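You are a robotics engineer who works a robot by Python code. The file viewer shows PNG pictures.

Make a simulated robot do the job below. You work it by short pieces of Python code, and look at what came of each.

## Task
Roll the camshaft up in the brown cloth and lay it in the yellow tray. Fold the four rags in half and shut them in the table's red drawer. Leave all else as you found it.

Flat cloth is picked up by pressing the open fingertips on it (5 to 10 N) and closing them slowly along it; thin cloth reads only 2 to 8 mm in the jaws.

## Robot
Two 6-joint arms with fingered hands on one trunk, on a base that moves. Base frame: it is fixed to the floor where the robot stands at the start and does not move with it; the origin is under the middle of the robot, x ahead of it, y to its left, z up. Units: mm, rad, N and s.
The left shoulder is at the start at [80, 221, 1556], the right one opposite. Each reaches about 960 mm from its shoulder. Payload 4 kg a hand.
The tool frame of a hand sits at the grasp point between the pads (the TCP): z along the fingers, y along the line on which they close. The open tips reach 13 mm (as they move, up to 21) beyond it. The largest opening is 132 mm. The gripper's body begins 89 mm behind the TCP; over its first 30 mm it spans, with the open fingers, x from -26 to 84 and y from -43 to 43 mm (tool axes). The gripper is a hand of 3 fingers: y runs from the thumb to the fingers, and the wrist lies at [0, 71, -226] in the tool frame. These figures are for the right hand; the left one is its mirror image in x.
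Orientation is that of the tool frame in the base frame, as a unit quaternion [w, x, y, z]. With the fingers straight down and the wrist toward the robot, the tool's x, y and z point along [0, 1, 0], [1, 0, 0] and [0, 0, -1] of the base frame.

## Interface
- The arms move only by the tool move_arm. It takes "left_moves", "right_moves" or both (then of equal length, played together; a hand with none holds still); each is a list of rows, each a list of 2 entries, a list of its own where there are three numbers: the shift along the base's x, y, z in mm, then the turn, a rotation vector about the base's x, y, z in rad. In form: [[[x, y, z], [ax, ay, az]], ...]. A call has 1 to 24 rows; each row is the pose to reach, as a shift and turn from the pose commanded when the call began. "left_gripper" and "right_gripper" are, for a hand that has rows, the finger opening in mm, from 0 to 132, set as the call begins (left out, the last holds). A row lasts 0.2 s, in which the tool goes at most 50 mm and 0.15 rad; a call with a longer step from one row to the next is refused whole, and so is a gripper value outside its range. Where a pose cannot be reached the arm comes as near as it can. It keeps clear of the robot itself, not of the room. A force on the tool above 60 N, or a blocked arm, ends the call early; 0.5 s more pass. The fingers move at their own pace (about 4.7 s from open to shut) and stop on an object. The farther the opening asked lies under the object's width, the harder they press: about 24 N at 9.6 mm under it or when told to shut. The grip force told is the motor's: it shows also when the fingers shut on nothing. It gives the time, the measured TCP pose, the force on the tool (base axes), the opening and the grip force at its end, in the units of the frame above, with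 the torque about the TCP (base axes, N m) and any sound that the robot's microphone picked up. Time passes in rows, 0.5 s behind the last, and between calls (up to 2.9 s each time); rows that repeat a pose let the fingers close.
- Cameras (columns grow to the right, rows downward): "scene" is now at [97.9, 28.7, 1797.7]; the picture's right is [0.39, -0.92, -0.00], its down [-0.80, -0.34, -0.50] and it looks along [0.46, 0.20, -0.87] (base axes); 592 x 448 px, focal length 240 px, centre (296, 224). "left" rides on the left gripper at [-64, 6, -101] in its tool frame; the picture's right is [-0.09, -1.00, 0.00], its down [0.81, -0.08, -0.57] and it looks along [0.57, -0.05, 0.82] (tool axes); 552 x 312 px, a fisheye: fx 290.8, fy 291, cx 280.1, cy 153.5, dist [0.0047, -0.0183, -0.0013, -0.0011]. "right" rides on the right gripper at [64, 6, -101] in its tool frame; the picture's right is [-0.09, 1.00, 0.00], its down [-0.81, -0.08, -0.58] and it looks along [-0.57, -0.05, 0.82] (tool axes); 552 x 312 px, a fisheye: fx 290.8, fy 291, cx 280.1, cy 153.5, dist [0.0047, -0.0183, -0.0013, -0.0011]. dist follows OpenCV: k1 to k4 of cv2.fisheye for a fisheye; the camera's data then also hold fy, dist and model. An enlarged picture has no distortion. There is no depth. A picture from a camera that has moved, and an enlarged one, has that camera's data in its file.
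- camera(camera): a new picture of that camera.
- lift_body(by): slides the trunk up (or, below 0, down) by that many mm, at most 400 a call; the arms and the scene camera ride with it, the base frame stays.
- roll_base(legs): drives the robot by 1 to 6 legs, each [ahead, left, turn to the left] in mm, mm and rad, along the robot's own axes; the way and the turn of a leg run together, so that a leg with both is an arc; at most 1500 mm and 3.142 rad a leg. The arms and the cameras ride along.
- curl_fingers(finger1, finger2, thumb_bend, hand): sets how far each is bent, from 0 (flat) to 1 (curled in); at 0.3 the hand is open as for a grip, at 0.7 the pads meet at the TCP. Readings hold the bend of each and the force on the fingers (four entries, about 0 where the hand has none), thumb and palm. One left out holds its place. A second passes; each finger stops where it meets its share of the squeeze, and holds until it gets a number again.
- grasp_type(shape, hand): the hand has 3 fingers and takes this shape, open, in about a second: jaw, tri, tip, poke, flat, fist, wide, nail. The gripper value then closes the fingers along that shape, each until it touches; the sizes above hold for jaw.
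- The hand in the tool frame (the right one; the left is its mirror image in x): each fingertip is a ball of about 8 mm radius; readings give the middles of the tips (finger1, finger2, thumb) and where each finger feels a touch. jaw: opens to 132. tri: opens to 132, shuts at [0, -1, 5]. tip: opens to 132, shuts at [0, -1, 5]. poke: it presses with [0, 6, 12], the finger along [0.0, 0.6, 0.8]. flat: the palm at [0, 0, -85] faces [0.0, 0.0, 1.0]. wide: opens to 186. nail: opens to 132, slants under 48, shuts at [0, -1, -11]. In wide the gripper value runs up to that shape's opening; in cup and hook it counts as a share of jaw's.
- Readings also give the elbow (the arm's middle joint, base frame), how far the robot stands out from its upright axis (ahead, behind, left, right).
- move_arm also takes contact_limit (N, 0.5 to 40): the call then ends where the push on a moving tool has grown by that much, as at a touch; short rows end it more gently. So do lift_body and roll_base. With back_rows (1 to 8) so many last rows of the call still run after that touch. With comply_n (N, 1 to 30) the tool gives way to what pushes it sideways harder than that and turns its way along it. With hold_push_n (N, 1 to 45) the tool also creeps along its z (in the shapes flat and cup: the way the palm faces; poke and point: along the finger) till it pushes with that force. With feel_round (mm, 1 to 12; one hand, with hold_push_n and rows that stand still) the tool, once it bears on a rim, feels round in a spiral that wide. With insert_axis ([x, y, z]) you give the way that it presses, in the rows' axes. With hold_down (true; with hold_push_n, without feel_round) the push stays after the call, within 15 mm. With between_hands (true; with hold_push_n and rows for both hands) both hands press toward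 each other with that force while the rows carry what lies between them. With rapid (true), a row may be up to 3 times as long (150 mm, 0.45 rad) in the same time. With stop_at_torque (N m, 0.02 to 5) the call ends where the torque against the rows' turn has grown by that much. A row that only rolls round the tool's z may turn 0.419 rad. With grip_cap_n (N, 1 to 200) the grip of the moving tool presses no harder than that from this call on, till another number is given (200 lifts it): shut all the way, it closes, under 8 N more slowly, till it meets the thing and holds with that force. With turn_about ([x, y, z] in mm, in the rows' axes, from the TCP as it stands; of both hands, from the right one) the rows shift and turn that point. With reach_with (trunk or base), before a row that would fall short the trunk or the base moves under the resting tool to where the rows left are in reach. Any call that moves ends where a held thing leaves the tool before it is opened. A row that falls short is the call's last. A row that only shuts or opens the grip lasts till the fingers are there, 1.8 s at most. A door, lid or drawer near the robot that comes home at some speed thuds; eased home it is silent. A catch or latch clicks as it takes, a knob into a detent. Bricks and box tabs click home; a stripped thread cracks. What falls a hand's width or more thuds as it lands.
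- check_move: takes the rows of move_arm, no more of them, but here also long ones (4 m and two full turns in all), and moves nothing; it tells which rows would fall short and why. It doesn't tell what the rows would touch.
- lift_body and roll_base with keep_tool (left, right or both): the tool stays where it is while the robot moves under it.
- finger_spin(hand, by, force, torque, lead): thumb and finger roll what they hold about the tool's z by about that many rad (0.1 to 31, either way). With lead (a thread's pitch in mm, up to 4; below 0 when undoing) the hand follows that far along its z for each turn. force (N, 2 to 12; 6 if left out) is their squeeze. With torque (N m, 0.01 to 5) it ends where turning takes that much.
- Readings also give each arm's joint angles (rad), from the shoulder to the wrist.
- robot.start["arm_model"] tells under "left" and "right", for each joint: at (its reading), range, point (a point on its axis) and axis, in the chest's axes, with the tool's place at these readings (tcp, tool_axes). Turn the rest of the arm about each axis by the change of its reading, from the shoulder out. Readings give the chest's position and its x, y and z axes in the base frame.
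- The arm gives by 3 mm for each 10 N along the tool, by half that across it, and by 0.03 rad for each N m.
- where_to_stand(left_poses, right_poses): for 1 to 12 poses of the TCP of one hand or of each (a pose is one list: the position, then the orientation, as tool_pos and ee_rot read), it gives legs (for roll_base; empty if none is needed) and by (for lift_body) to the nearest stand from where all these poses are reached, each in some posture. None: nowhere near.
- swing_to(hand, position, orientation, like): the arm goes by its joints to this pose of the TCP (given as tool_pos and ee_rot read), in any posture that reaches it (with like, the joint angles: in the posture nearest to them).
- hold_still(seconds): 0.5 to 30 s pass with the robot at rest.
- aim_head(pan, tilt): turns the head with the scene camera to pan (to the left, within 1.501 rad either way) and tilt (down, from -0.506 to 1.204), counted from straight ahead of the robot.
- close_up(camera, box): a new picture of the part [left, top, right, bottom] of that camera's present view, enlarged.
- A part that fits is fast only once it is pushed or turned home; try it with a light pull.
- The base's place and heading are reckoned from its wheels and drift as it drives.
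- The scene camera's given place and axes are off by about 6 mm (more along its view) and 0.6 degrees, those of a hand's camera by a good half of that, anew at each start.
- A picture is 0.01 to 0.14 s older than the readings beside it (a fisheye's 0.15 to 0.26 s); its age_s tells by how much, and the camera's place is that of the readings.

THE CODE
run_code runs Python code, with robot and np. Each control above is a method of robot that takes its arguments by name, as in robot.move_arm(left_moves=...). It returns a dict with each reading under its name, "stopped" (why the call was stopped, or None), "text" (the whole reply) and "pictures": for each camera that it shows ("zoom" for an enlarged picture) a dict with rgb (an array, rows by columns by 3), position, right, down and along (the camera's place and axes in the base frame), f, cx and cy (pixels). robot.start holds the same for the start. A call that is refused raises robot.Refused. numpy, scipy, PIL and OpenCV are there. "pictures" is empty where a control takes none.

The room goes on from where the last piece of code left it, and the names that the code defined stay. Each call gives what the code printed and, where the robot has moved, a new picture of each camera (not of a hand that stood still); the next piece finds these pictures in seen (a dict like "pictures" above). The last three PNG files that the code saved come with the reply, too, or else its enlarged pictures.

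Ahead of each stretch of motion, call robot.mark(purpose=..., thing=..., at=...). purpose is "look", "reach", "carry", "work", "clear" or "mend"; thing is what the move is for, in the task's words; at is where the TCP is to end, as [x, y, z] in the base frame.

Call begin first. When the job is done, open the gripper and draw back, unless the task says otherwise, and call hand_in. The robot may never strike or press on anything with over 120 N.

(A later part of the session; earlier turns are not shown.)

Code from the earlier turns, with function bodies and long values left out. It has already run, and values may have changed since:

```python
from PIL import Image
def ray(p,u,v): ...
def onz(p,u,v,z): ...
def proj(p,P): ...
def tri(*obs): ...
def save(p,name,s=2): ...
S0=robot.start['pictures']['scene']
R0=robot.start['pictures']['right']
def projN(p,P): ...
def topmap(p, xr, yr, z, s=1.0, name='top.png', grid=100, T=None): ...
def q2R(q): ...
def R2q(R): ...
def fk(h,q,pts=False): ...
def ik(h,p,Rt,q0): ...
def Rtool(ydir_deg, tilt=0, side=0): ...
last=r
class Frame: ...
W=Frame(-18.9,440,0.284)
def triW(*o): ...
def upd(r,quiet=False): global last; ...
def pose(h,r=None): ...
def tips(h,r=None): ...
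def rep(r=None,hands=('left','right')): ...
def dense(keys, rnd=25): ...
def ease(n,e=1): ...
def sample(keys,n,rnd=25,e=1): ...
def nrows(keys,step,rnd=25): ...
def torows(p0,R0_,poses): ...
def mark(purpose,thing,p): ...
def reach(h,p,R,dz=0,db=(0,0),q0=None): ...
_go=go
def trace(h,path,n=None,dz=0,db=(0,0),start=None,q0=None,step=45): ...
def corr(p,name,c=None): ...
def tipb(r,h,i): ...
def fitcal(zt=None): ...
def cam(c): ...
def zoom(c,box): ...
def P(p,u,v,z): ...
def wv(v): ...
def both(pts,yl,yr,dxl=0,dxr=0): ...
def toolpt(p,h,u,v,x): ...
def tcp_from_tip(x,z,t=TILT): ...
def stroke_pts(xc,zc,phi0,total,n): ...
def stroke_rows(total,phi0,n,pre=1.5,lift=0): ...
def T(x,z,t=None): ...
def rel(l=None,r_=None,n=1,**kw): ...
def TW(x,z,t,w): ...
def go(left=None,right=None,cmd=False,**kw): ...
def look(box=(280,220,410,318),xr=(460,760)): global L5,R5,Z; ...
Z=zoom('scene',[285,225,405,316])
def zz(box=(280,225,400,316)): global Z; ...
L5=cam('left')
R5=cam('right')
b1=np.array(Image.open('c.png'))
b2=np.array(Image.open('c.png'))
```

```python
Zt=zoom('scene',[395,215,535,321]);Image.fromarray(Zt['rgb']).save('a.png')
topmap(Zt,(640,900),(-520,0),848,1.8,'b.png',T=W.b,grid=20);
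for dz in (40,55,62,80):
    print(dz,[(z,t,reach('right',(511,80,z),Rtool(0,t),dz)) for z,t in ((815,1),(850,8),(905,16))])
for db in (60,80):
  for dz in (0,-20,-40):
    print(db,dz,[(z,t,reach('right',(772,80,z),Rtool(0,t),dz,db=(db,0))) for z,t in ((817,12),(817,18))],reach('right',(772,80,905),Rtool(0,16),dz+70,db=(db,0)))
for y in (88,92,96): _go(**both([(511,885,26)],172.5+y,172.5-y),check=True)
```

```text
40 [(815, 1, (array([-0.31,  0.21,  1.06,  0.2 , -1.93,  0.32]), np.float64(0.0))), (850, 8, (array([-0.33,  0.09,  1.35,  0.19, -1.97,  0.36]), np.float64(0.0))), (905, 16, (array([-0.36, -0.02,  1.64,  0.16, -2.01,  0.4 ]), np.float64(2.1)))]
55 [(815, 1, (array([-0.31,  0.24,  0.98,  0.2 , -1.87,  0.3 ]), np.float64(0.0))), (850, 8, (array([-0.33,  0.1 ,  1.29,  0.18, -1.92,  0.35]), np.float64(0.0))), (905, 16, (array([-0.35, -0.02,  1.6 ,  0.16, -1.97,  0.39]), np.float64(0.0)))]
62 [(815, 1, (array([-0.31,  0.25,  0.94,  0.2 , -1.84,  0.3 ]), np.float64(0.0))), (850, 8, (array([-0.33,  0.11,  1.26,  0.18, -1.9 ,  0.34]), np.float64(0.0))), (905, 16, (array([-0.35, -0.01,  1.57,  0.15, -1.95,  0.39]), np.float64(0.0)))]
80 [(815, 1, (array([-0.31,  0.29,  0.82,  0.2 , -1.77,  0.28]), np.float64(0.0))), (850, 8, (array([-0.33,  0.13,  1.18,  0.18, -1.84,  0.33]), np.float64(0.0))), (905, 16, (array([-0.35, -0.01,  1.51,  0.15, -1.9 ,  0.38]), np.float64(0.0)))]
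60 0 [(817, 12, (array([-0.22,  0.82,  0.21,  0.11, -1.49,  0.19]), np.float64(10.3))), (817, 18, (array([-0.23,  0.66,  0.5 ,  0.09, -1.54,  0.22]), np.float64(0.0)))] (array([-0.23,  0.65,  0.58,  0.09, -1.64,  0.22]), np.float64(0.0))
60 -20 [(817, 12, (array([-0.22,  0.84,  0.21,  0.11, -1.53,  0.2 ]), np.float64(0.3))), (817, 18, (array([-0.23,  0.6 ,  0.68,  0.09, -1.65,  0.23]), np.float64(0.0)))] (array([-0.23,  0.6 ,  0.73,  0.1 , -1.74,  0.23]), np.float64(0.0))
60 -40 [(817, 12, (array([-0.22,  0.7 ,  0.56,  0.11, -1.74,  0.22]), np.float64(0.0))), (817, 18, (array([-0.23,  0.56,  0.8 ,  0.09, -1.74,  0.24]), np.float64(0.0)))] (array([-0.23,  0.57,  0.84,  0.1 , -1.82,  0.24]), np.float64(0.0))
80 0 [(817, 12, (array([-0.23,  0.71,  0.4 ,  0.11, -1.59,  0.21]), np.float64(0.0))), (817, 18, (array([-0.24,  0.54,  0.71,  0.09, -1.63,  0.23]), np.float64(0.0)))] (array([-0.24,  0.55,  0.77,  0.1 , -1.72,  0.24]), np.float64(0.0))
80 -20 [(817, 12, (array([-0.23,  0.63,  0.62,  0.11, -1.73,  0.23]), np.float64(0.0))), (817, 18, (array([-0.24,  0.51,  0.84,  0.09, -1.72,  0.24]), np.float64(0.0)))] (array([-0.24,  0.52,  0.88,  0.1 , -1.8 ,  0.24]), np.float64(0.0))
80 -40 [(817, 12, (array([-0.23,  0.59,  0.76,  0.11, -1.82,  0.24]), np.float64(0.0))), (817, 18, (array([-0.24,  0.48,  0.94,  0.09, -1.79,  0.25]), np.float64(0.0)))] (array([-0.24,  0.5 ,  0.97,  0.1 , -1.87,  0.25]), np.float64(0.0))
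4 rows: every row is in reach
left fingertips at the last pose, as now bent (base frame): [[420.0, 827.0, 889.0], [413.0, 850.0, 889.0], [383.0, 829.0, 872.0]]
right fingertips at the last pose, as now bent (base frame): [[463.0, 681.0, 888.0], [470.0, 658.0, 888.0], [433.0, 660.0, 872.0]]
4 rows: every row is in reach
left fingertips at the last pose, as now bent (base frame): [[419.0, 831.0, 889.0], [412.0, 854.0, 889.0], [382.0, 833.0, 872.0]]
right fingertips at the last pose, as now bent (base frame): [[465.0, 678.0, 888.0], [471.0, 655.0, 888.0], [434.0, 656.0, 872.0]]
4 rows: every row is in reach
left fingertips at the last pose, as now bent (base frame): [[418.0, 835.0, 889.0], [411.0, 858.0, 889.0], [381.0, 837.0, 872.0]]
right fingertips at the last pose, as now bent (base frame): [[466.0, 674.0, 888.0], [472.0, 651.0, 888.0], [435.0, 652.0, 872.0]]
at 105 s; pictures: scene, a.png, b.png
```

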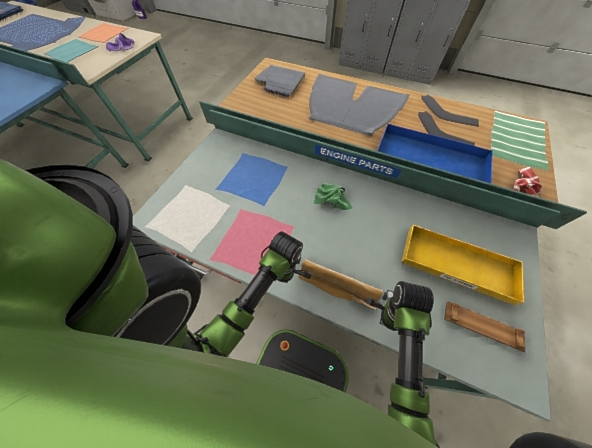

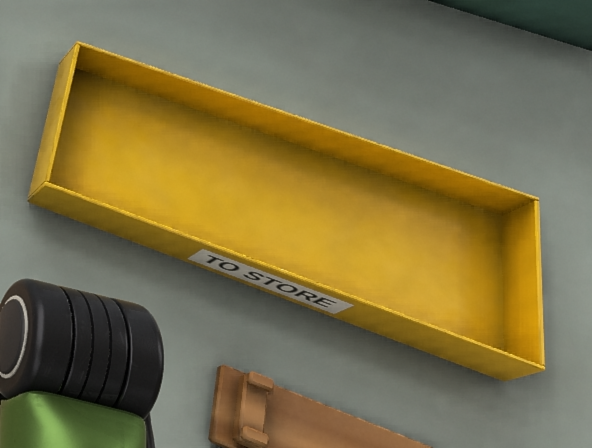

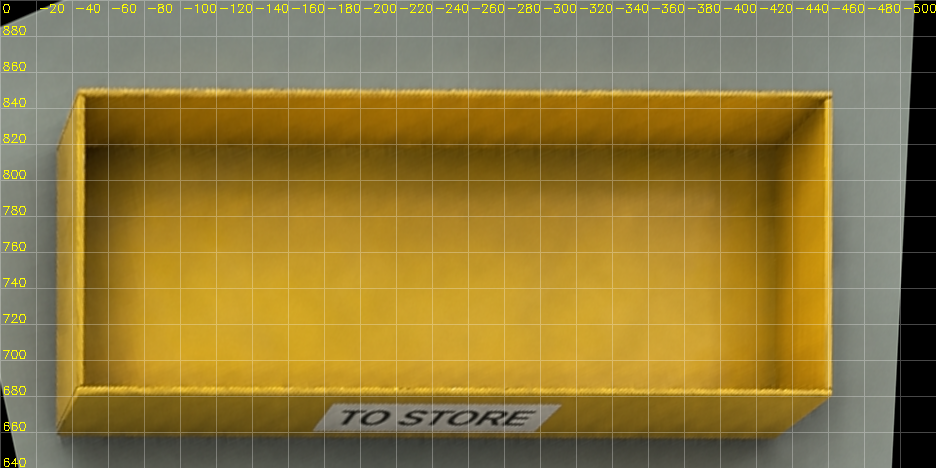

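```python
YL,YR=172.5+92,172.5-92
mark('reach','camshaft',(511,YR,814))
r=upd(robot.lift_body(by=50,keep_tool='both'))
pl=[((500,285,880),Rtool(0,17)),((510,YL,858),Rtool(0,10)),((510.5,YL,820),Rtool(0,1))]
pr=[((500,60,880),Rtool(0,17)),((510,YR,858),Rtool(0,10)),((510.5,YR,820),Rtool(0,1))]
r=go(left=pl,right=pr,lg=66,rg=66,step=20,rnd=12)
print(tips('left'),tips('right'));zz((280,235,400,326))
```

```text
t 106.0 stopped None chest z 1543.0
  left [464.5 345.4 884.8] z [ 0.44  0.   -0.9 ] y [ 0.9  -0.    0.44] F [-0.1  0.3  0.1] w 21.3 gf 0.1 ff [0.0, 0.0, 0.0, 0.0, 0.0, 0.0]
  right [465.   -4.9 884.6] z [ 0.44 -0.   -0.9 ] y [0.9  0.   0.44] F [ 0.4  1.7 -1.9] w 22.2 gf 0.0 ff [0.0, 0.0, 0.0, 0.1, 0.0, 0.1]
t 108.6 stopped None chest z 1543.0
  left [510.3 264.1 821.1] z [ 0.02  0.   -1.  ] y [1.   0.   0.02] F [-0.1  0.3  0.2] w 65.6 gf 0.1 ff [0.0, 0.1, 0.1, 0.0, 0.1, 0.0]
  right [510.1  79.7 820.5] z [ 0.02 -0.   -1.  ] y [ 1.   -0.    0.02] F [0.5 0.1 0.9] w 65.6 gf 0.0 ff [0.1, 0.1, 0.1, 0.0, 0.0, 0.0]
  > left joints allow a turn about the tool's z of: [3.316, -2.618]
  > right joints allow a turn about the tool's z of: [2.618, -3.316]
[[550.967 252.188 816.611]
 [550.215 276.286 816.097]
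 [468.435 263.974 815.861]] [[551.085  91.152 816.219]
 [549.42   67.457 815.887]
 [467.644  80.103 815.751]]
at 109 s; pictures: scene, right, left, a.png, b.png
```

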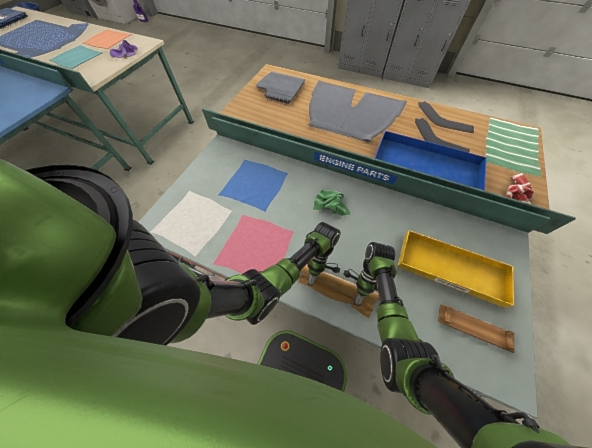

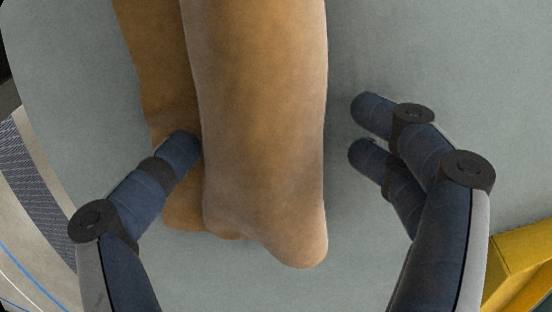

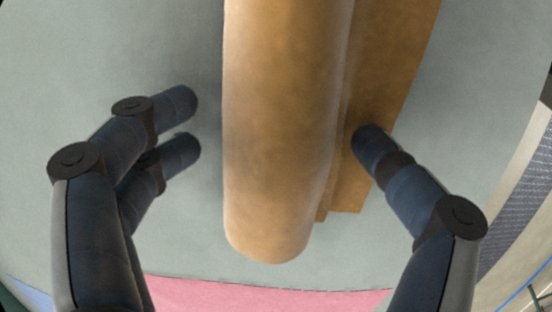

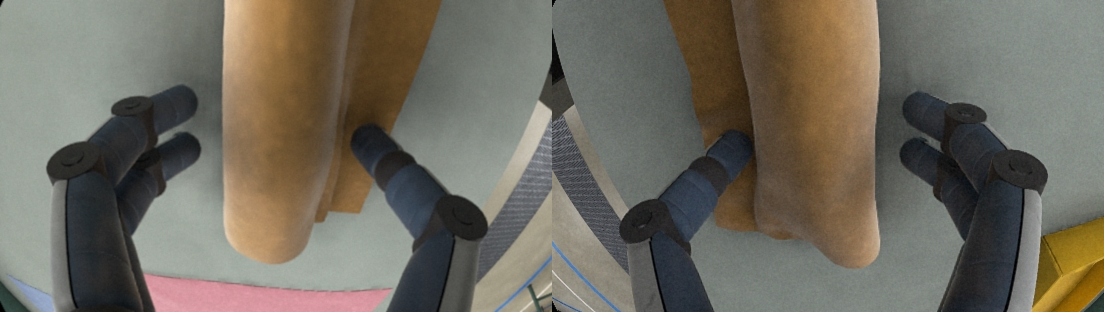

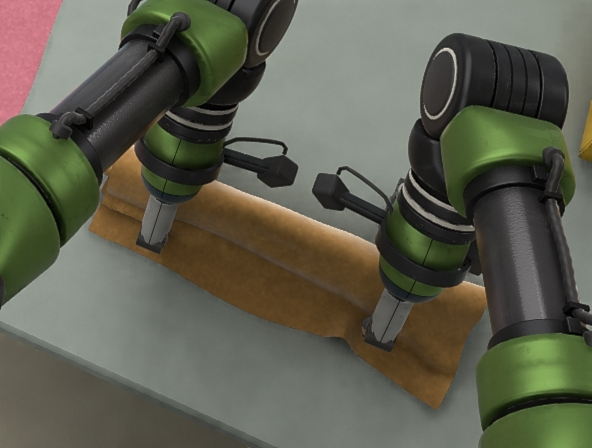

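```python
mark('reach','camshaft',(511,YR,814))
r=go(**both([(511,814,0.5)],YL,YR),cmd=True,n=2,hold=8,e=0,lg=24,rg=24)
print(tips('left'),tips('right'));zz((280,235,400,326))
```

```text
t 111.6 stopped None chest z 1543.1
  left [511.3 264.3 814.7] z [ 0.01 -0.   -1.  ] y [1.   0.   0.01] F [ 0.  -0.3  0.4] w 24.2 gf 2.5 ff [0.2, 1.8, 0.0, 0.0, 0.1, 0.0]
  right [510.8  80.2 813.9] z [ 0.01  0.   -1.  ] y [ 1.   -0.    0.01] F [0.7 1.2 0.2] w 27.1 gf 8.1 ff [1.0, 0.8, 0.0, 0.0, 0.2, 0.0]
  > left joints allow a turn about the tool's z of: [3.316, -2.618]
  > right joints allow a turn about the tool's z of: [2.618, -3.316]
[[532.01  252.246 810.313]
 [532.345 276.548 810.419]
 [492.267 264.149 811.548]] [[532.902  92.228 809.106]
 [531.226  68.831 809.819]
 [491.752  79.647 810.553]]
at 112 s; pictures: scene, right, left, a.png, b.png
```

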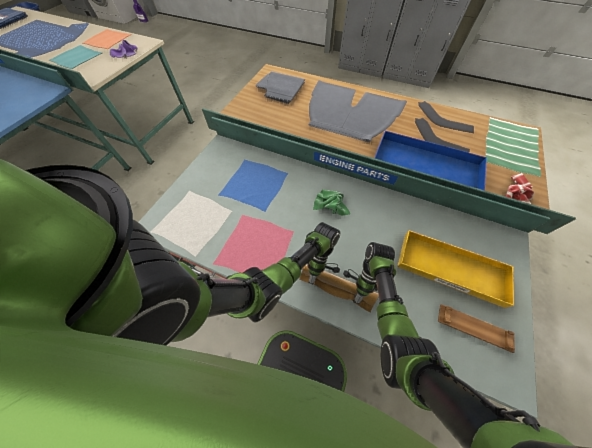

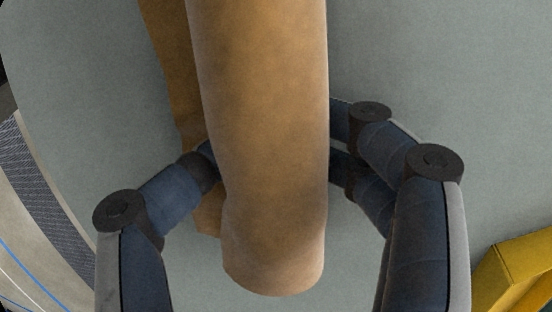

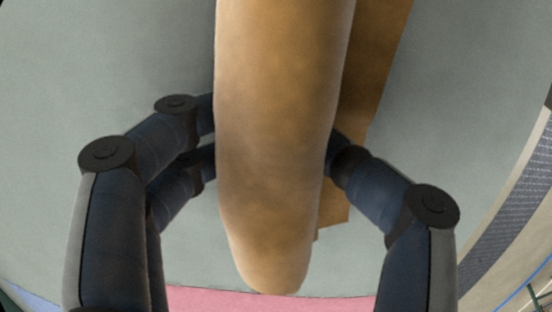

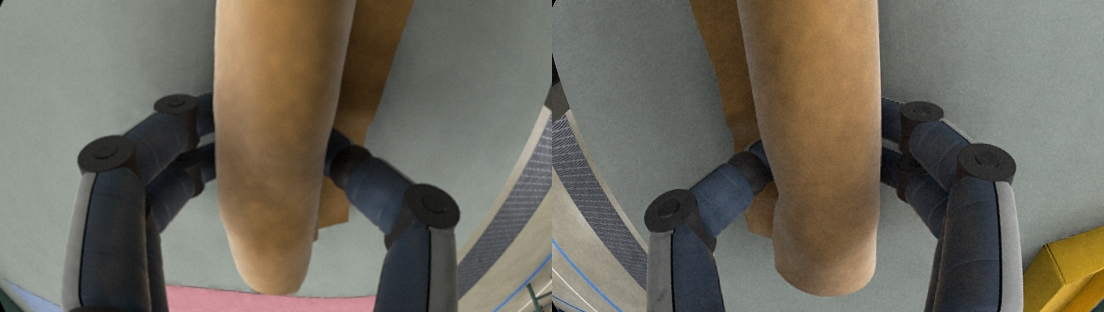

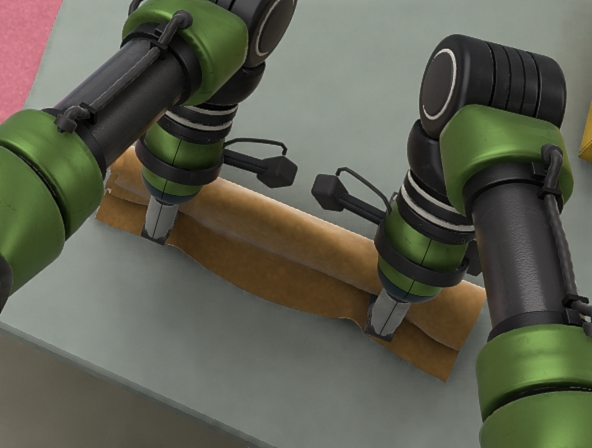

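```python
mark('carry','camshaft',(770,-340,815))
r=go(**both([(512,845,7),(530,880,13),(570,893,16)],YL,YR),cmd=True,step=16,rnd=14,lg=19,rg=19)
print(tips('left'),tips('right'),last['left_torque'],last['right_torque']);zz((280,215,400,306))
```

```text
t 114.0 stopped None chest z 1543.0
  left [570.3 264.3 893.6] z [ 0.27  0.   -0.96] y [0.96 0.   0.27] F [-0.8  0.1 -4.6] w 23.1 gf 10.0 ff [0.2, 0.3, 0.1, 0.0, 0.1, 0.1]
  right [569.5  79.9 893.2] z [ 0.27  0.   -0.96] y [ 0.96 -0.01  0.27] F [-0.1  1.  -5.9] w 26.0 gf 16.9 ff [0.5, 0.6, 0.0, 0.0, 0.4, 0.0]
  > left joints allow a turn about the tool's z of: [3.316, -2.618]
  > right joints allow a turn about the tool's z of: [2.618, -3.316]
[[591.583 252.373 894.189]
 [589.879 276.267 892.909]
 [554.136 263.73  885.711]] [[589.761  91.906 894.236]
 [590.218  68.501 894.639]
 [551.951  80.654 885.463]] [-0.05, -0.16, -0.01] [-0.11, -0.17, -0.06]
at 114 s; pictures: scene, right, left, a.png, b.png
```

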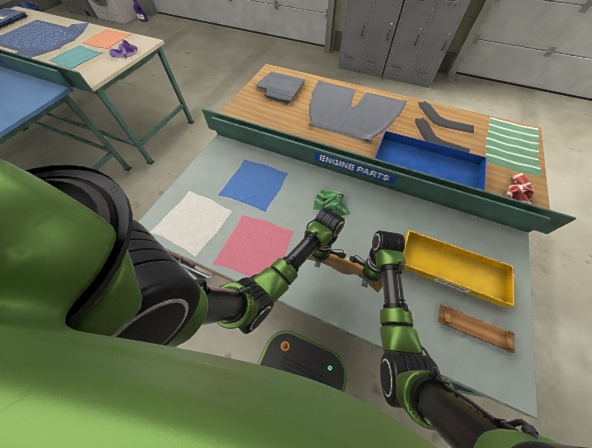

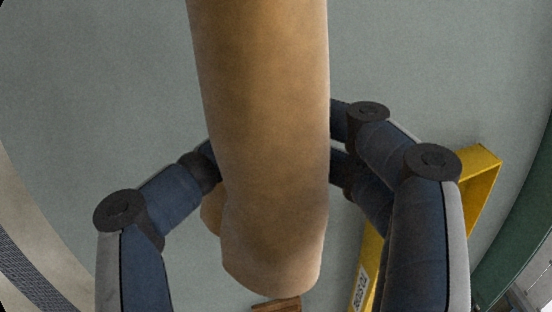

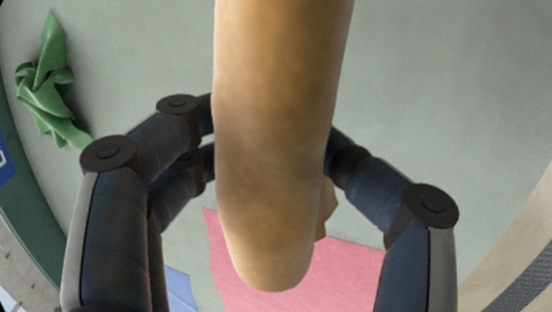

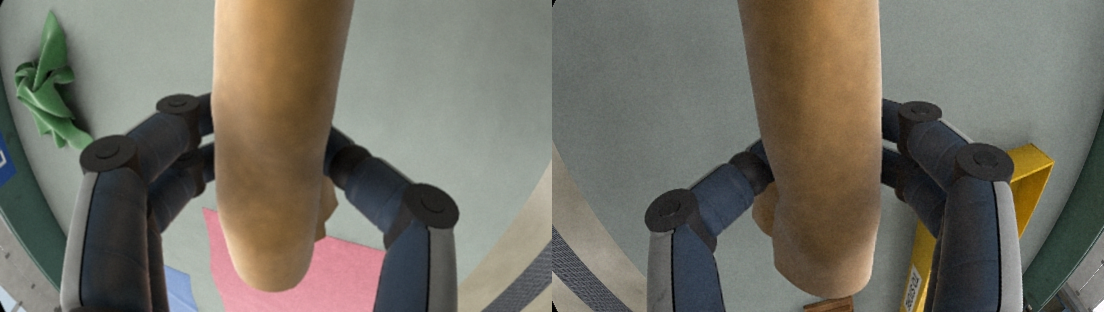

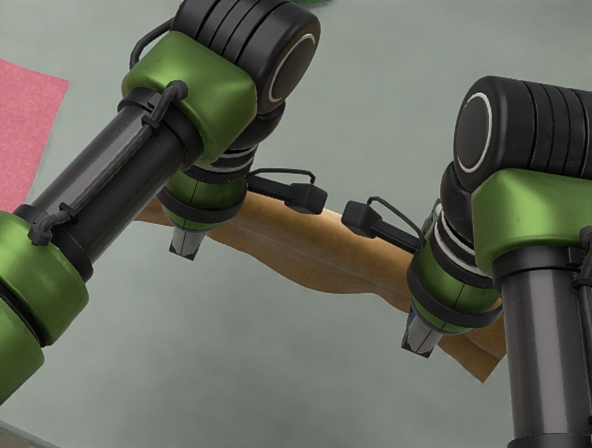

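```python
for z in (200,300,400): print(z,'column front',onz(R0,95,45,z).round(),'base front',onz(R0,180,50,z).round(), onz(S0,312,335,z).round())
S=cam('scene')
print('leg foot',P(S,412,380,0))
print(tri((R0,150,72),(S0,329,368)))
Image.fromarray(zoom('scene',[230,310,530,448])['rgb']).save('a.png')
```

```text
200 column front [-73.  -9. 200.] base front [240. -96. 200.] [272.  -2. 200.]
300 column front [  1.   2. 300.] base front [278. -75. 300.] [261.  -0. 300.]
400 column front [ 75.  14. 400.] base front [316. -54. 400.] [250.   2. 400.]
leg foot [ 386.975 -479.403    0.   ]
(array([ 146.148, -141.473,  255.399]), [6.131661530133252, 6.131661530133298])
at 114 s; pictures: a.png
```

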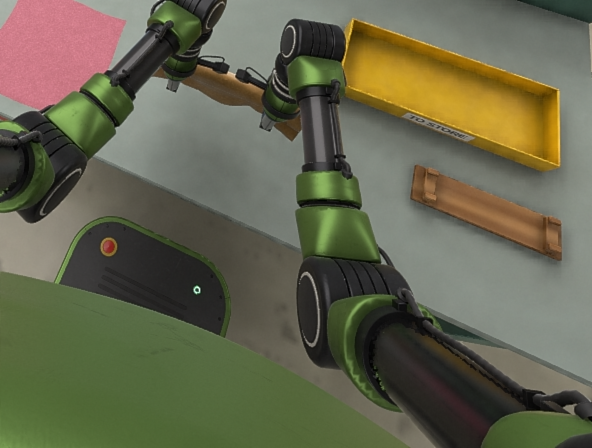

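```python
db=(85,-310)
for dz in (0,-40,-70):
    print(dz,[(z,t,reach('left',(770,-150,z),Rtool(0,t),dz,db)[1],reach('right',(770,-334,z),Rtool(0,t),dz,db)[1]) for z,t in ((893,16),(850,14),(817,12),(817,8))])
r=upd(robot.roll_base(legs=[[85,-310,0]]))
print(last['robot x, y, heading'],W.w(last['chest position']));zz((280,195,420,301))
```

```text
0 [(893, 16, np.float64(0.0), np.float64(0.0)), (850, 14, np.float64(14.8), np.float64(0.0)), (817, 12, np.float64(37.8), np.float64(7.1)), (817, 8, np.float64(48.1), np.float64(18.3))]
-40 [(893, 16, np.float64(0.0), np.float64(0.0)), (850, 14, np.float64(0.0), np.float64(0.0)), (817, 12, np.float64(16.4), np.float64(0.0)), (817, 8, np.float64(27.2), np.float64(0.0))]
-70 [(893, 16, np.float64(0.0), np.float64(14.4)), (850, 14, np.float64(0.0), np.float64(0.0)), (817, 12, np.float64(1.4), np.float64(0.0)), (817, 8, np.float64(12.5), np.float64(0.0))]
t 125.4 stopped None chest z 1542.9
  left [657.1 -44.2 893.4] z [ 0.27  0.   -0.96] y [0.96 0.   0.27] F [ 0.3  1.3 -4.8] w 23.1 gf 9.9 ff [0.2, 0.3, 0.0, 0.0, 0.1, 0.0]
  right [ 657.  -228.5  892.9] z [ 0.27  0.   -0.96] y [ 0.96 -0.    0.27] F [ 0.6  0.8 -5.6] w 26.0 gf 17.8 ff [0.6, 0.7, 0.0, 0.1, 0.5, 0.1]
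[183.1, 353.1, 0.292] [ 178.043 -140.933 1542.9  ]
at 125 s; pictures: scene, right, left, a.png, b.png
```

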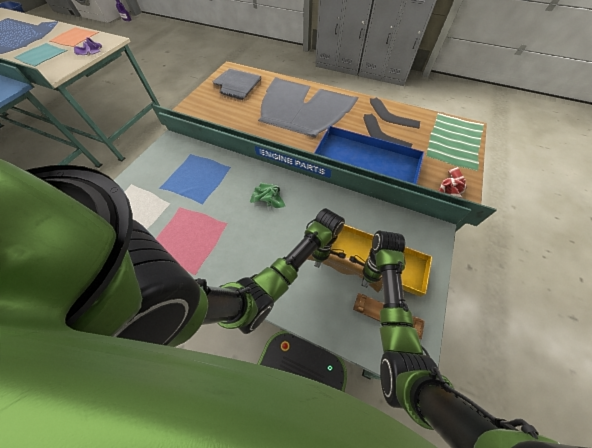

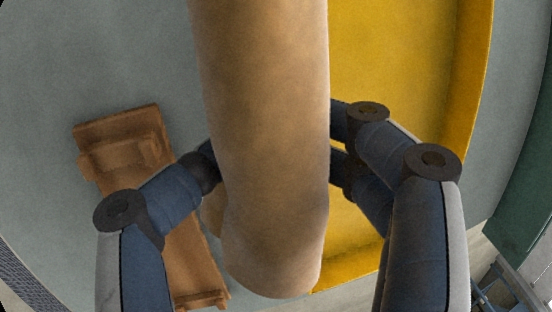

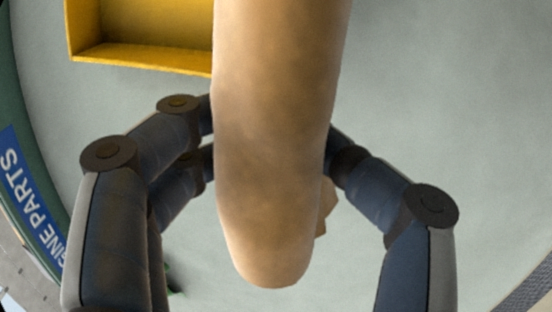

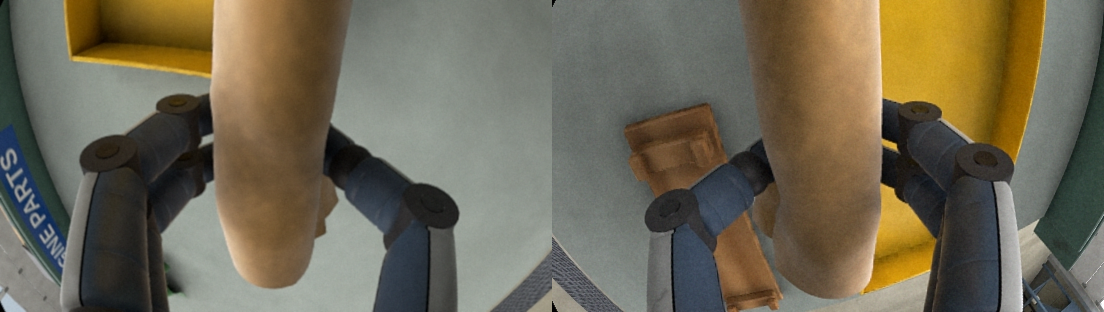

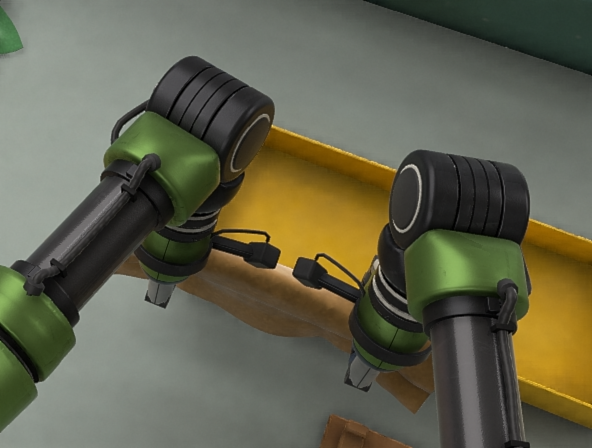

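```python
S=cam('scene');Zt=zoom('scene',[320,205,450,303])
topmap(Zt,(640,900),(-520,0),848,1.8,'c.png',T=W.b,grid=20)
YL,YR=-150,-334.3
for dz in (-60,-75,-85):
    print(dz,[(x,z,t,float(reach('left',(x,YL,z),Rtool(0,t),dz)[1]),float(reach('right',(x,YR,z),Rtool(0,t),dz)[1])) for x,z,t in ((798,855,17),(773,818,13),(773,818,10),(770,880,20))])
print(reach('left',(798,YL,925),Rtool(0,17)),reach('right',(798,YR,925),Rtool(0,17)))
```

```text
-60 [(798, 855, 17, 0.0, 0.0), (773, 818, 13, 3.9, 0.0), (773, 818, 10, 12.0, 0.0), (770, 880, 20, 0.0, 0.0)]
-75 [(798, 855, 17, 0.0, 0.0), (773, 818, 13, 0.0, 0.0), (773, 818, 10, 4.8, 0.0), (770, 880, 20, 0.0, 0.0)]
-85 [(798, 855, 17, 0.0, 0.0), (773, 818, 13, 0.0, 0.0), (773, 818, 10, 0.1, 0.0), (770, 880, 20, 0.0, 5.7)]
(array([-0.41,  0.7 ,  0.63,  0.15, -1.7 ,  0.39]), np.float64(0.0)) (array([-0.04,  0.48,  1.01,  0.02, -1.89,  0.05]), np.float64(0.0))
at 125 s; pictures: c.png
```

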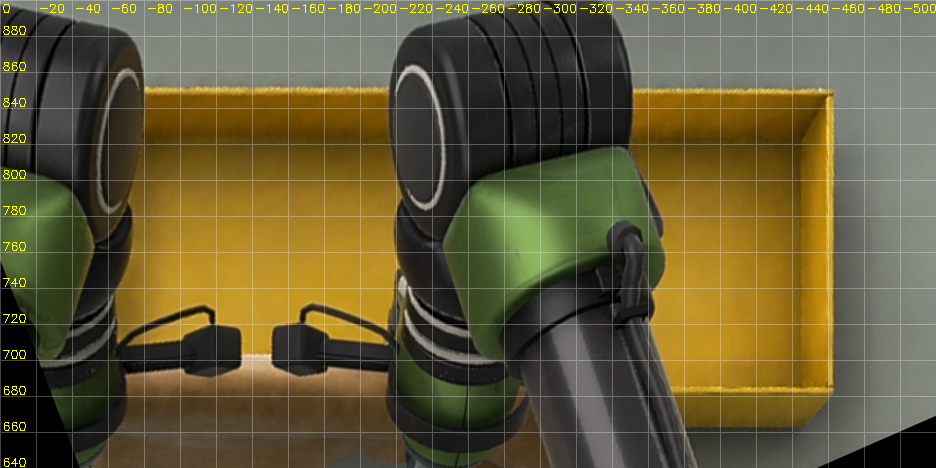

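```python
mark('carry','camshaft',(773,YR,819))
p0=pose('left')[0];q0=pose('right')[0]
r=go(left=[(p0+[45,-50,30],Rtool(0,20)),((798,YL,932),Rtool(0,18))],right=[(q0+[45,-50,30],Rtool(0,20)),((798,YR,932),Rtool(0,18))],step=26)
r=upd(robot.lift_body(by=-78))
zz((310,205,450,311))
```

```text
t 128.7 stopped None chest z 1543.0
  left [ 797.6 -149.1  932.5] z [ 0.31 -0.   -0.95] y [0.95 0.   0.31] F [ 0.2 -0.1 -5.1] w 22.4 gf 9.6 ff [0.1, 0.2, 0.0, 0.1, 0.1, 0.1]
  right [ 797.7 -333.2  932.3] z [ 0.31  0.   -0.95] y [0.95 0.   0.31] F [ 0.   1.9 -5.7] w 26.0 gf 17.4 ff [0.4, 0.5, 0.0, 0.0, 0.3, 0.1]
  > left joints allow a turn about the tool's z of: [3.491, -2.618]
  > right joints allow a turn about the tool's z of: [2.967, -3.142]
t 130.4 stopped None chest z 1466.5
  left [ 796.9 -149.   855.2] z [ 0.31 -0.   -0.95] y [0.95 0.   0.31] F [ 0.1 -1.  -4.9] w 20.9 gf 7.1 ff [0.1, 0.2, 0.1, 0.0, 0.0, 0.1]
  right [ 797.2 -333.1  854.8] z [ 0.31  0.   -0.95] y [0.95 0.   0.31] F [ 0.1  2.8 -4.9] w 26.0 gf 17.5 ff [0.4, 0.8, 0.0, 0.0, 0.3, 0.0]
at 131 s; pictures: scene, right, left, a.png, b.png
```

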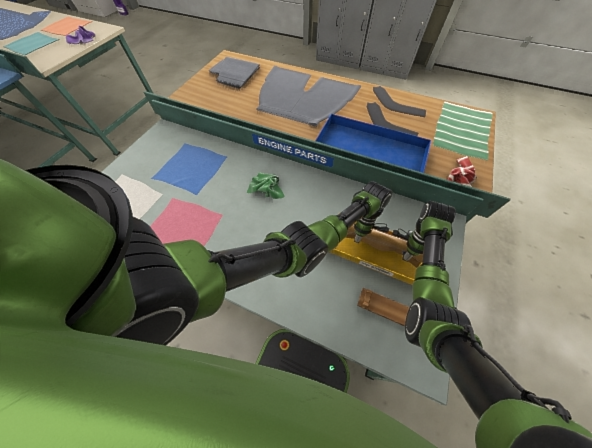

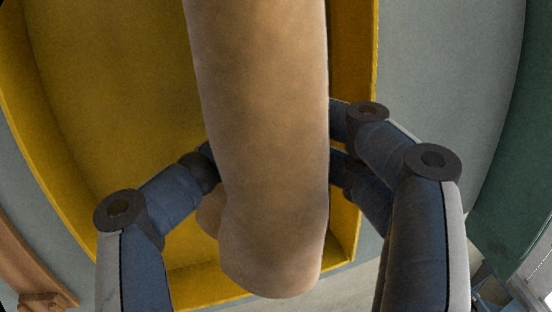

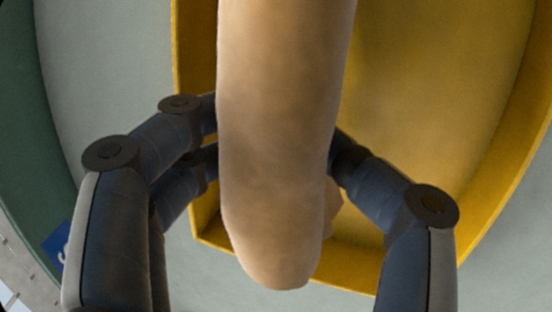

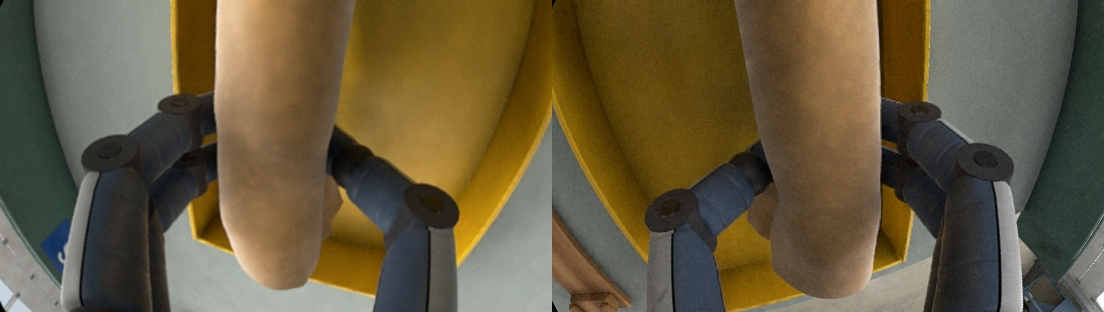

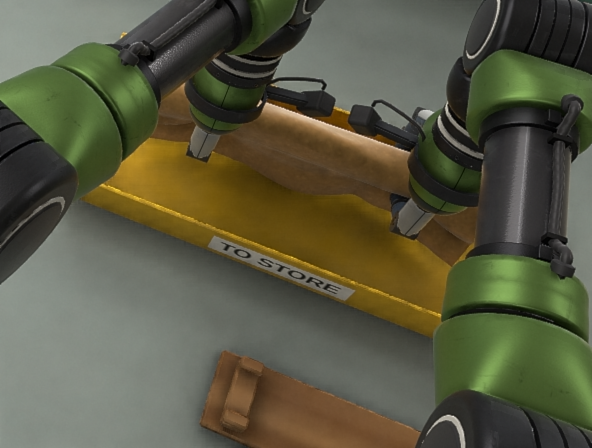

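```python
r=go(**both([(796,842,16),(778,830,13)],YL+0.5,YR+0.7),n=5,rnd=8,quiet=True)
r=go(**both([(774,816,12)],YL+0.5,YR+0.7),cmd=True,n=4,e=0,contact_limit=3.5,force=True)
print(tips('left'),tips('right'));zz((310,205,450,311))
```

```text
t 134.0 stopped stopped in row 4 (left hand): the force on the tool changed by as much as was asked; the commanded pose now lies on the row's line, as far along as the tool got chest z 1467.6
  left [ 777.2 -149.7  824.6] z [ 0.21 -0.   -0.98] y [ 0.98 -0.    0.21] F [ 0.4  0.5 -3.8] w 21.3 gf 5.9 ff [0.2, 0.3, 0.0, 0.0, 0.1, 0.1]
  right [ 776.9 -333.2  825.1] z [ 0.21 -0.   -0.98] y [ 0.98 -0.    0.21] F [-0.4  0.7 -5.7] w 26.0 gf 16.6 ff [0.6, 0.6, 0.1, 0.1, 0.3, 0.0]
  > left joints allow a turn about the tool's z of: [0.175, -2.618]
  > right joints allow a turn about the tool's z of: [2.967, -3.142]
  > stopped in row 4 (left hand): the force on the tool changed by as much as was asked; the commanded pose now lies on the row's line, as far along as the tool got
[[ 797.127 -161.607  822.357]
 [ 797.381 -137.203  823.649]
 [ 758.386 -149.16   816.076]] [[ 796.309 -321.685  825.054]
 [ 797.259 -345.09   824.355]
 [ 759.524 -333.04   819.572]]
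at 134 s; pictures: scene, right, left, a.png, b.png
```

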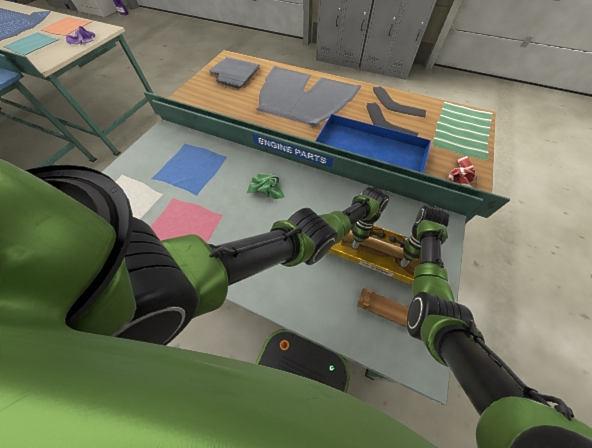

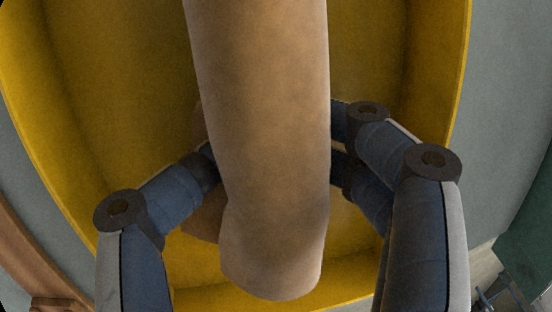

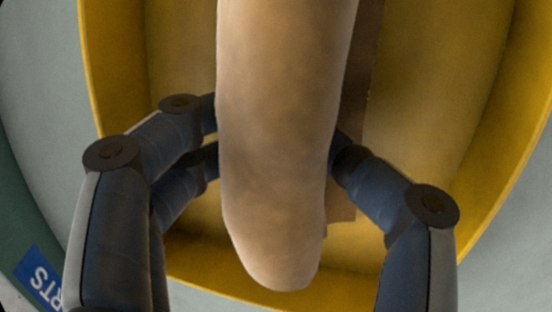

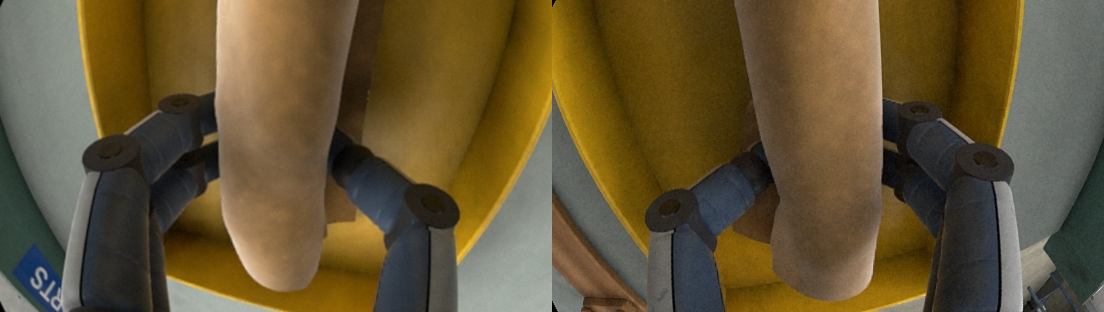

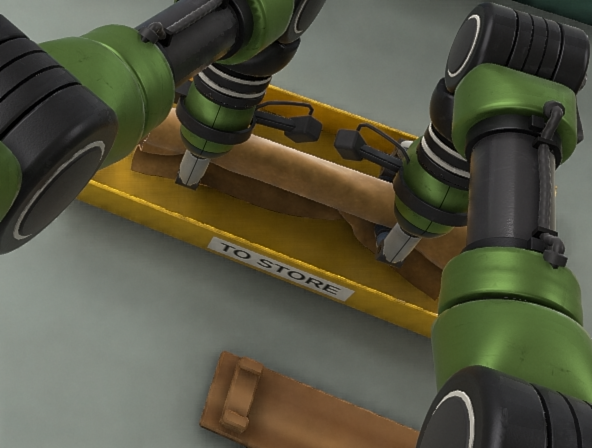

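```python
mark('clear','camshaft',(777,YR,824))
r=go(left=[((777,-149.5,824.5),Rtool(0,12))],right=[((777,-333.4,823.5),Rtool(0,12))],n=1,hold=3,lg=50,rg=50,force=True)
print(tips('left'),tips('right'));zz((310,205,450,311))
```

```text
t 136.0 stopped None chest z 1467.8
  left [ 777.6 -150.   827.5] z [ 0.2   0.   -0.98] y [ 0.98 -0.    0.2 ] F [-0.8  0.8  6.6] w 51.0 gf 0.0 ff [0.1, 0.1, 0.1, 0.0, 0.1, 0.0]
  right [ 777.6 -332.9  827.2] z [ 0.21  0.   -0.98] y [ 0.98 -0.    0.21] F [1.8 1.4 3.9] w 51.0 gf 0.0 ff [0.1, 0.1, 0.0, 0.0, 0.1, 0.1]
  > left joints allow a turn about the tool's z of: [0.0, -2.618]
  > right joints allow a turn about the tool's z of: [2.967, -3.142]
[[ 811.019 -162.19   829.203]
 [ 810.923 -138.291  829.578]
 [ 743.982 -149.664  816.822]] [[ 810.772 -320.951  829.818]
 [ 810.714 -345.049  829.395]
 [ 744.264 -333.126  816.023]]
at 136 s; pictures: scene, right, left, a.png, b.png
```

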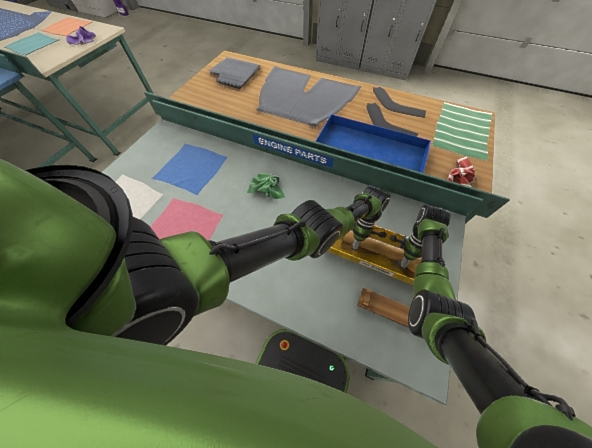

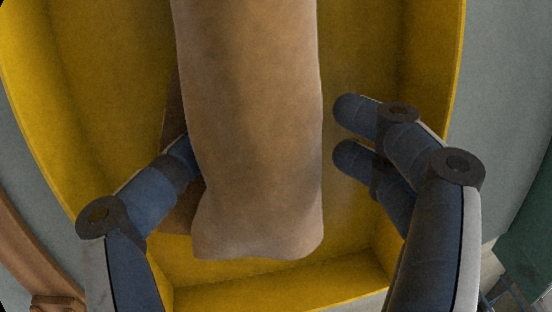

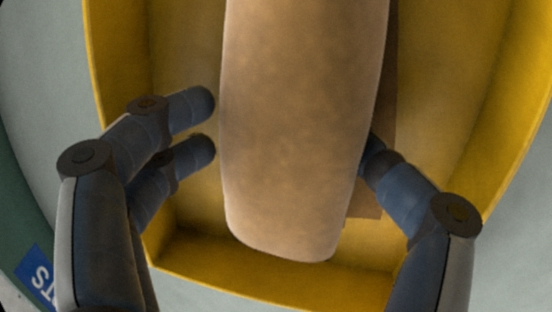

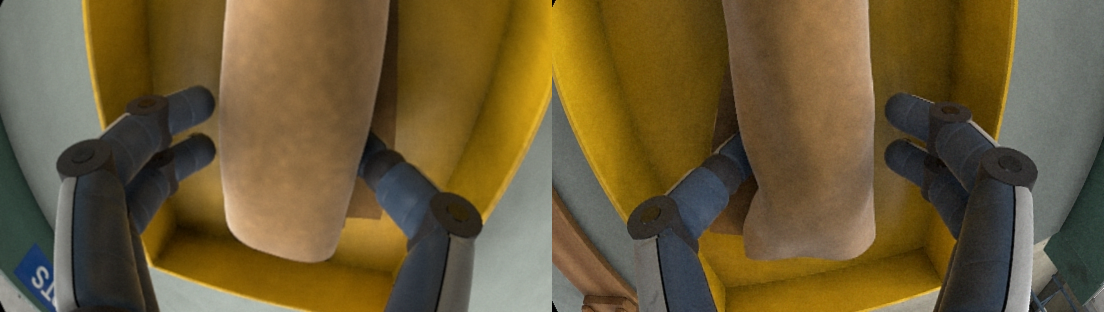

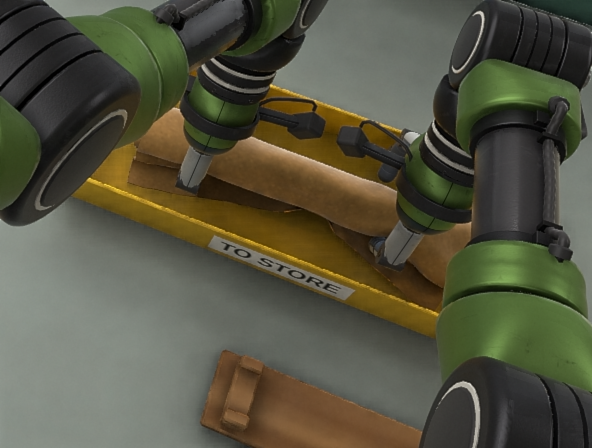

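```python
mark('clear','camshaft',(720,YR,920))
r=go(left=[((777,-149.5,831),Rtool(0,12))],right=[((777,-333.4,831),Rtool(0,12))],cmd=True,n=2,hold=1,e=0,lg=70,rg=70,force=True,quiet=True)
r=go(left=[((773,-149,870),Rtool(0,19)),((760,-130,905),Rtool(0,27)),((715,-20,925),Rtool(0,33))],right=[((773,-333,870),Rtool(0,19)),((760,-340,905),Rtool(0,27)),((700,-400,925),Rtool(0,33))],cmd=True,step=26,rnd=16)
zz((315,205,455,311))
topmap(Z,(660,880),(-500,-20),820,2,'c.png',T=W.b,grid=20);
```

```text
t 140.0 stopped None chest z 1467.7
  left [714.4 -19.6 926.6] z [ 0.54  0.   -0.84] y [ 0.84 -0.    0.54] F [0.1 0.1 0.2] w 69.5 gf 0.1 ff [0.1, 0.0, 0.1, 0.1, 0.0, 0.0]
  right [ 699.8 -399.4  926.3] z [ 0.54  0.   -0.84] y [0.84 0.   0.54] F [ 0.7  2.3 -1.2] w 70.0 gf 0.1 ff [0.1, 0.0, 0.1, 0.1, 0.1, 0.0]
  > left joints allow a turn about the tool's z of: [3.316, -2.618]
  > right joints allow a turn about the tool's z of: [2.967, -2.793]
at 140 s; pictures: scene, right, left, a.png, b.png, c.png
```

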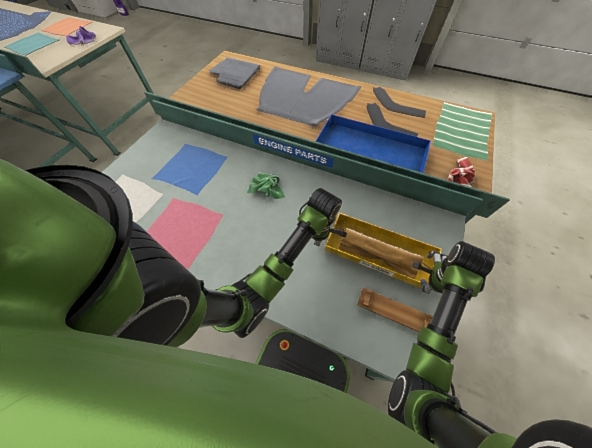

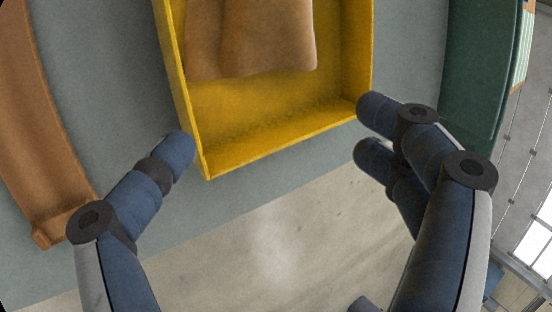

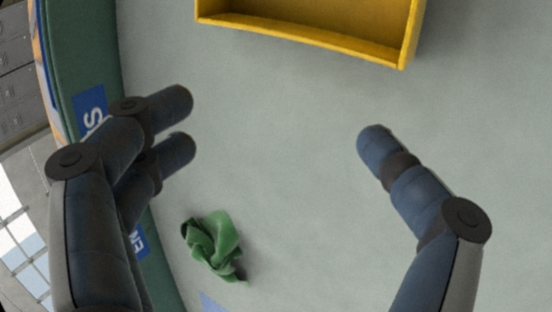

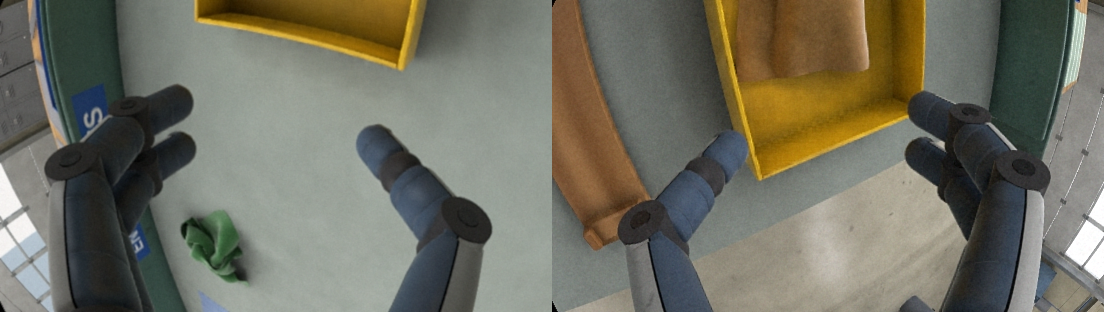

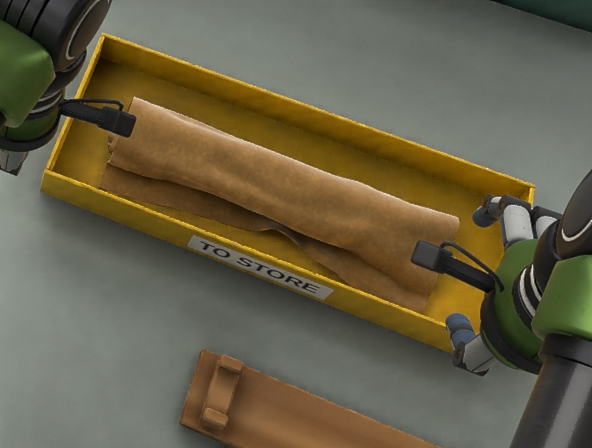

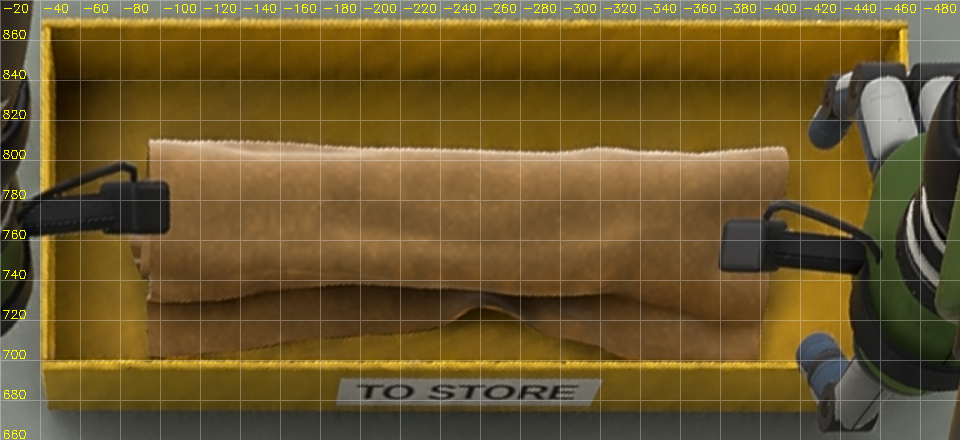

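```python
path=[((700,-470,930),Rtool(-45,15,15)),((715,-540,915),Rtool(-95,0,12)),((735,-560,885),Rtool(-140,-8,5))]
trace('right',path)
c=_go(right=path,check=True)
```

```text
[ 700. -406.  927.] [ 0.14  0.04  1.82  0.02 -2.01 -0.06] 0.7
   [ 700. -418.  927.] [ 0.18  0.05  1.79  0.1  -2.01  0.03] 9.1
   [ 700. -430.  928.] [ 0.22  0.06  1.77  0.17 -2.01  0.13] 16.5
   [ 700. -442.  929.] [ 0.27  0.08  1.73  0.24 -2.01  0.22] 22.5
   [ 700. -454.  929.] [ 0.31  0.1   1.7   0.32 -2.01  0.33] 27.2
   [ 700. -466.  930.] [ 0.35  0.13  1.67  0.4  -2.01  0.43] 30.1
   [ 701. -477.  929.] [ 0.38  0.15  1.64  0.46 -2.01  0.55] 26.5
   [ 704. -487.  926.] [ 0.41  0.17  1.61  0.52 -2.01  0.66] 18.7
   [ 706. -497.  924.] [ 0.44  0.2   1.59  0.57 -2.01  0.77] 9.4
   [ 708. -507.  922.] [ 0.48  0.22  1.56  0.62 -2.    0.88] 0.0
   [ 710. -518.  920.] [ 0.5   0.23  1.54  0.66 -1.96  0.99] 0.0
   [ 712. -528.  918.] [ 0.52  0.25  1.51  0.7  -1.9   1.09] 0.0
   [ 715. -538.  915.] [ 0.55  0.26  1.49  0.73 -1.85  1.19] 0.0
   [ 718. -543.  911.] [ 0.56  0.26  1.47  0.75 -1.78  1.28] 0.0
   [ 721. -546.  906.] [ 0.56  0.25  1.46  0.77 -1.69  1.38] 0.0
   [ 724. -549.  901.] [ 0.57  0.24  1.45  0.79 -1.61  1.47] 0.0
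   [ 728. -553.  896.] [ 0.57  0.24  1.44  0.79 -1.53  1.56] 0.0
   [ 731. -556.  891.] [ 0.58  0.23  1.43  0.8  -1.44  1.66] 0.0
   [ 734. -559.  887.] [ 0.58  0.23  1.43  0.79 -1.37  1.74] 0.0
   [ 735. -560.  885.] [ 0.58  0.22  1.42  0.79 -1.33  1.78] 0.0
20 rows: right hand would fall short: row 2, 3, 4, 5, 6, 7, 8, 9, 10, 11 (row 2: joint 5 at its end (1 is at the shoulder); short by 10.0 mm and 0.105 rad; another posture of the arm reaches the last pose; with reach_with the robot looks for a place from which the rows are in reach)
right fingertips at the last pose, as now bent (base frame): [[831.0, 66.0, 875.0], [811.0, 80.0, 873.0], [869.0, 144.0, 887.0]]
at 140 s; pictures: scene
```

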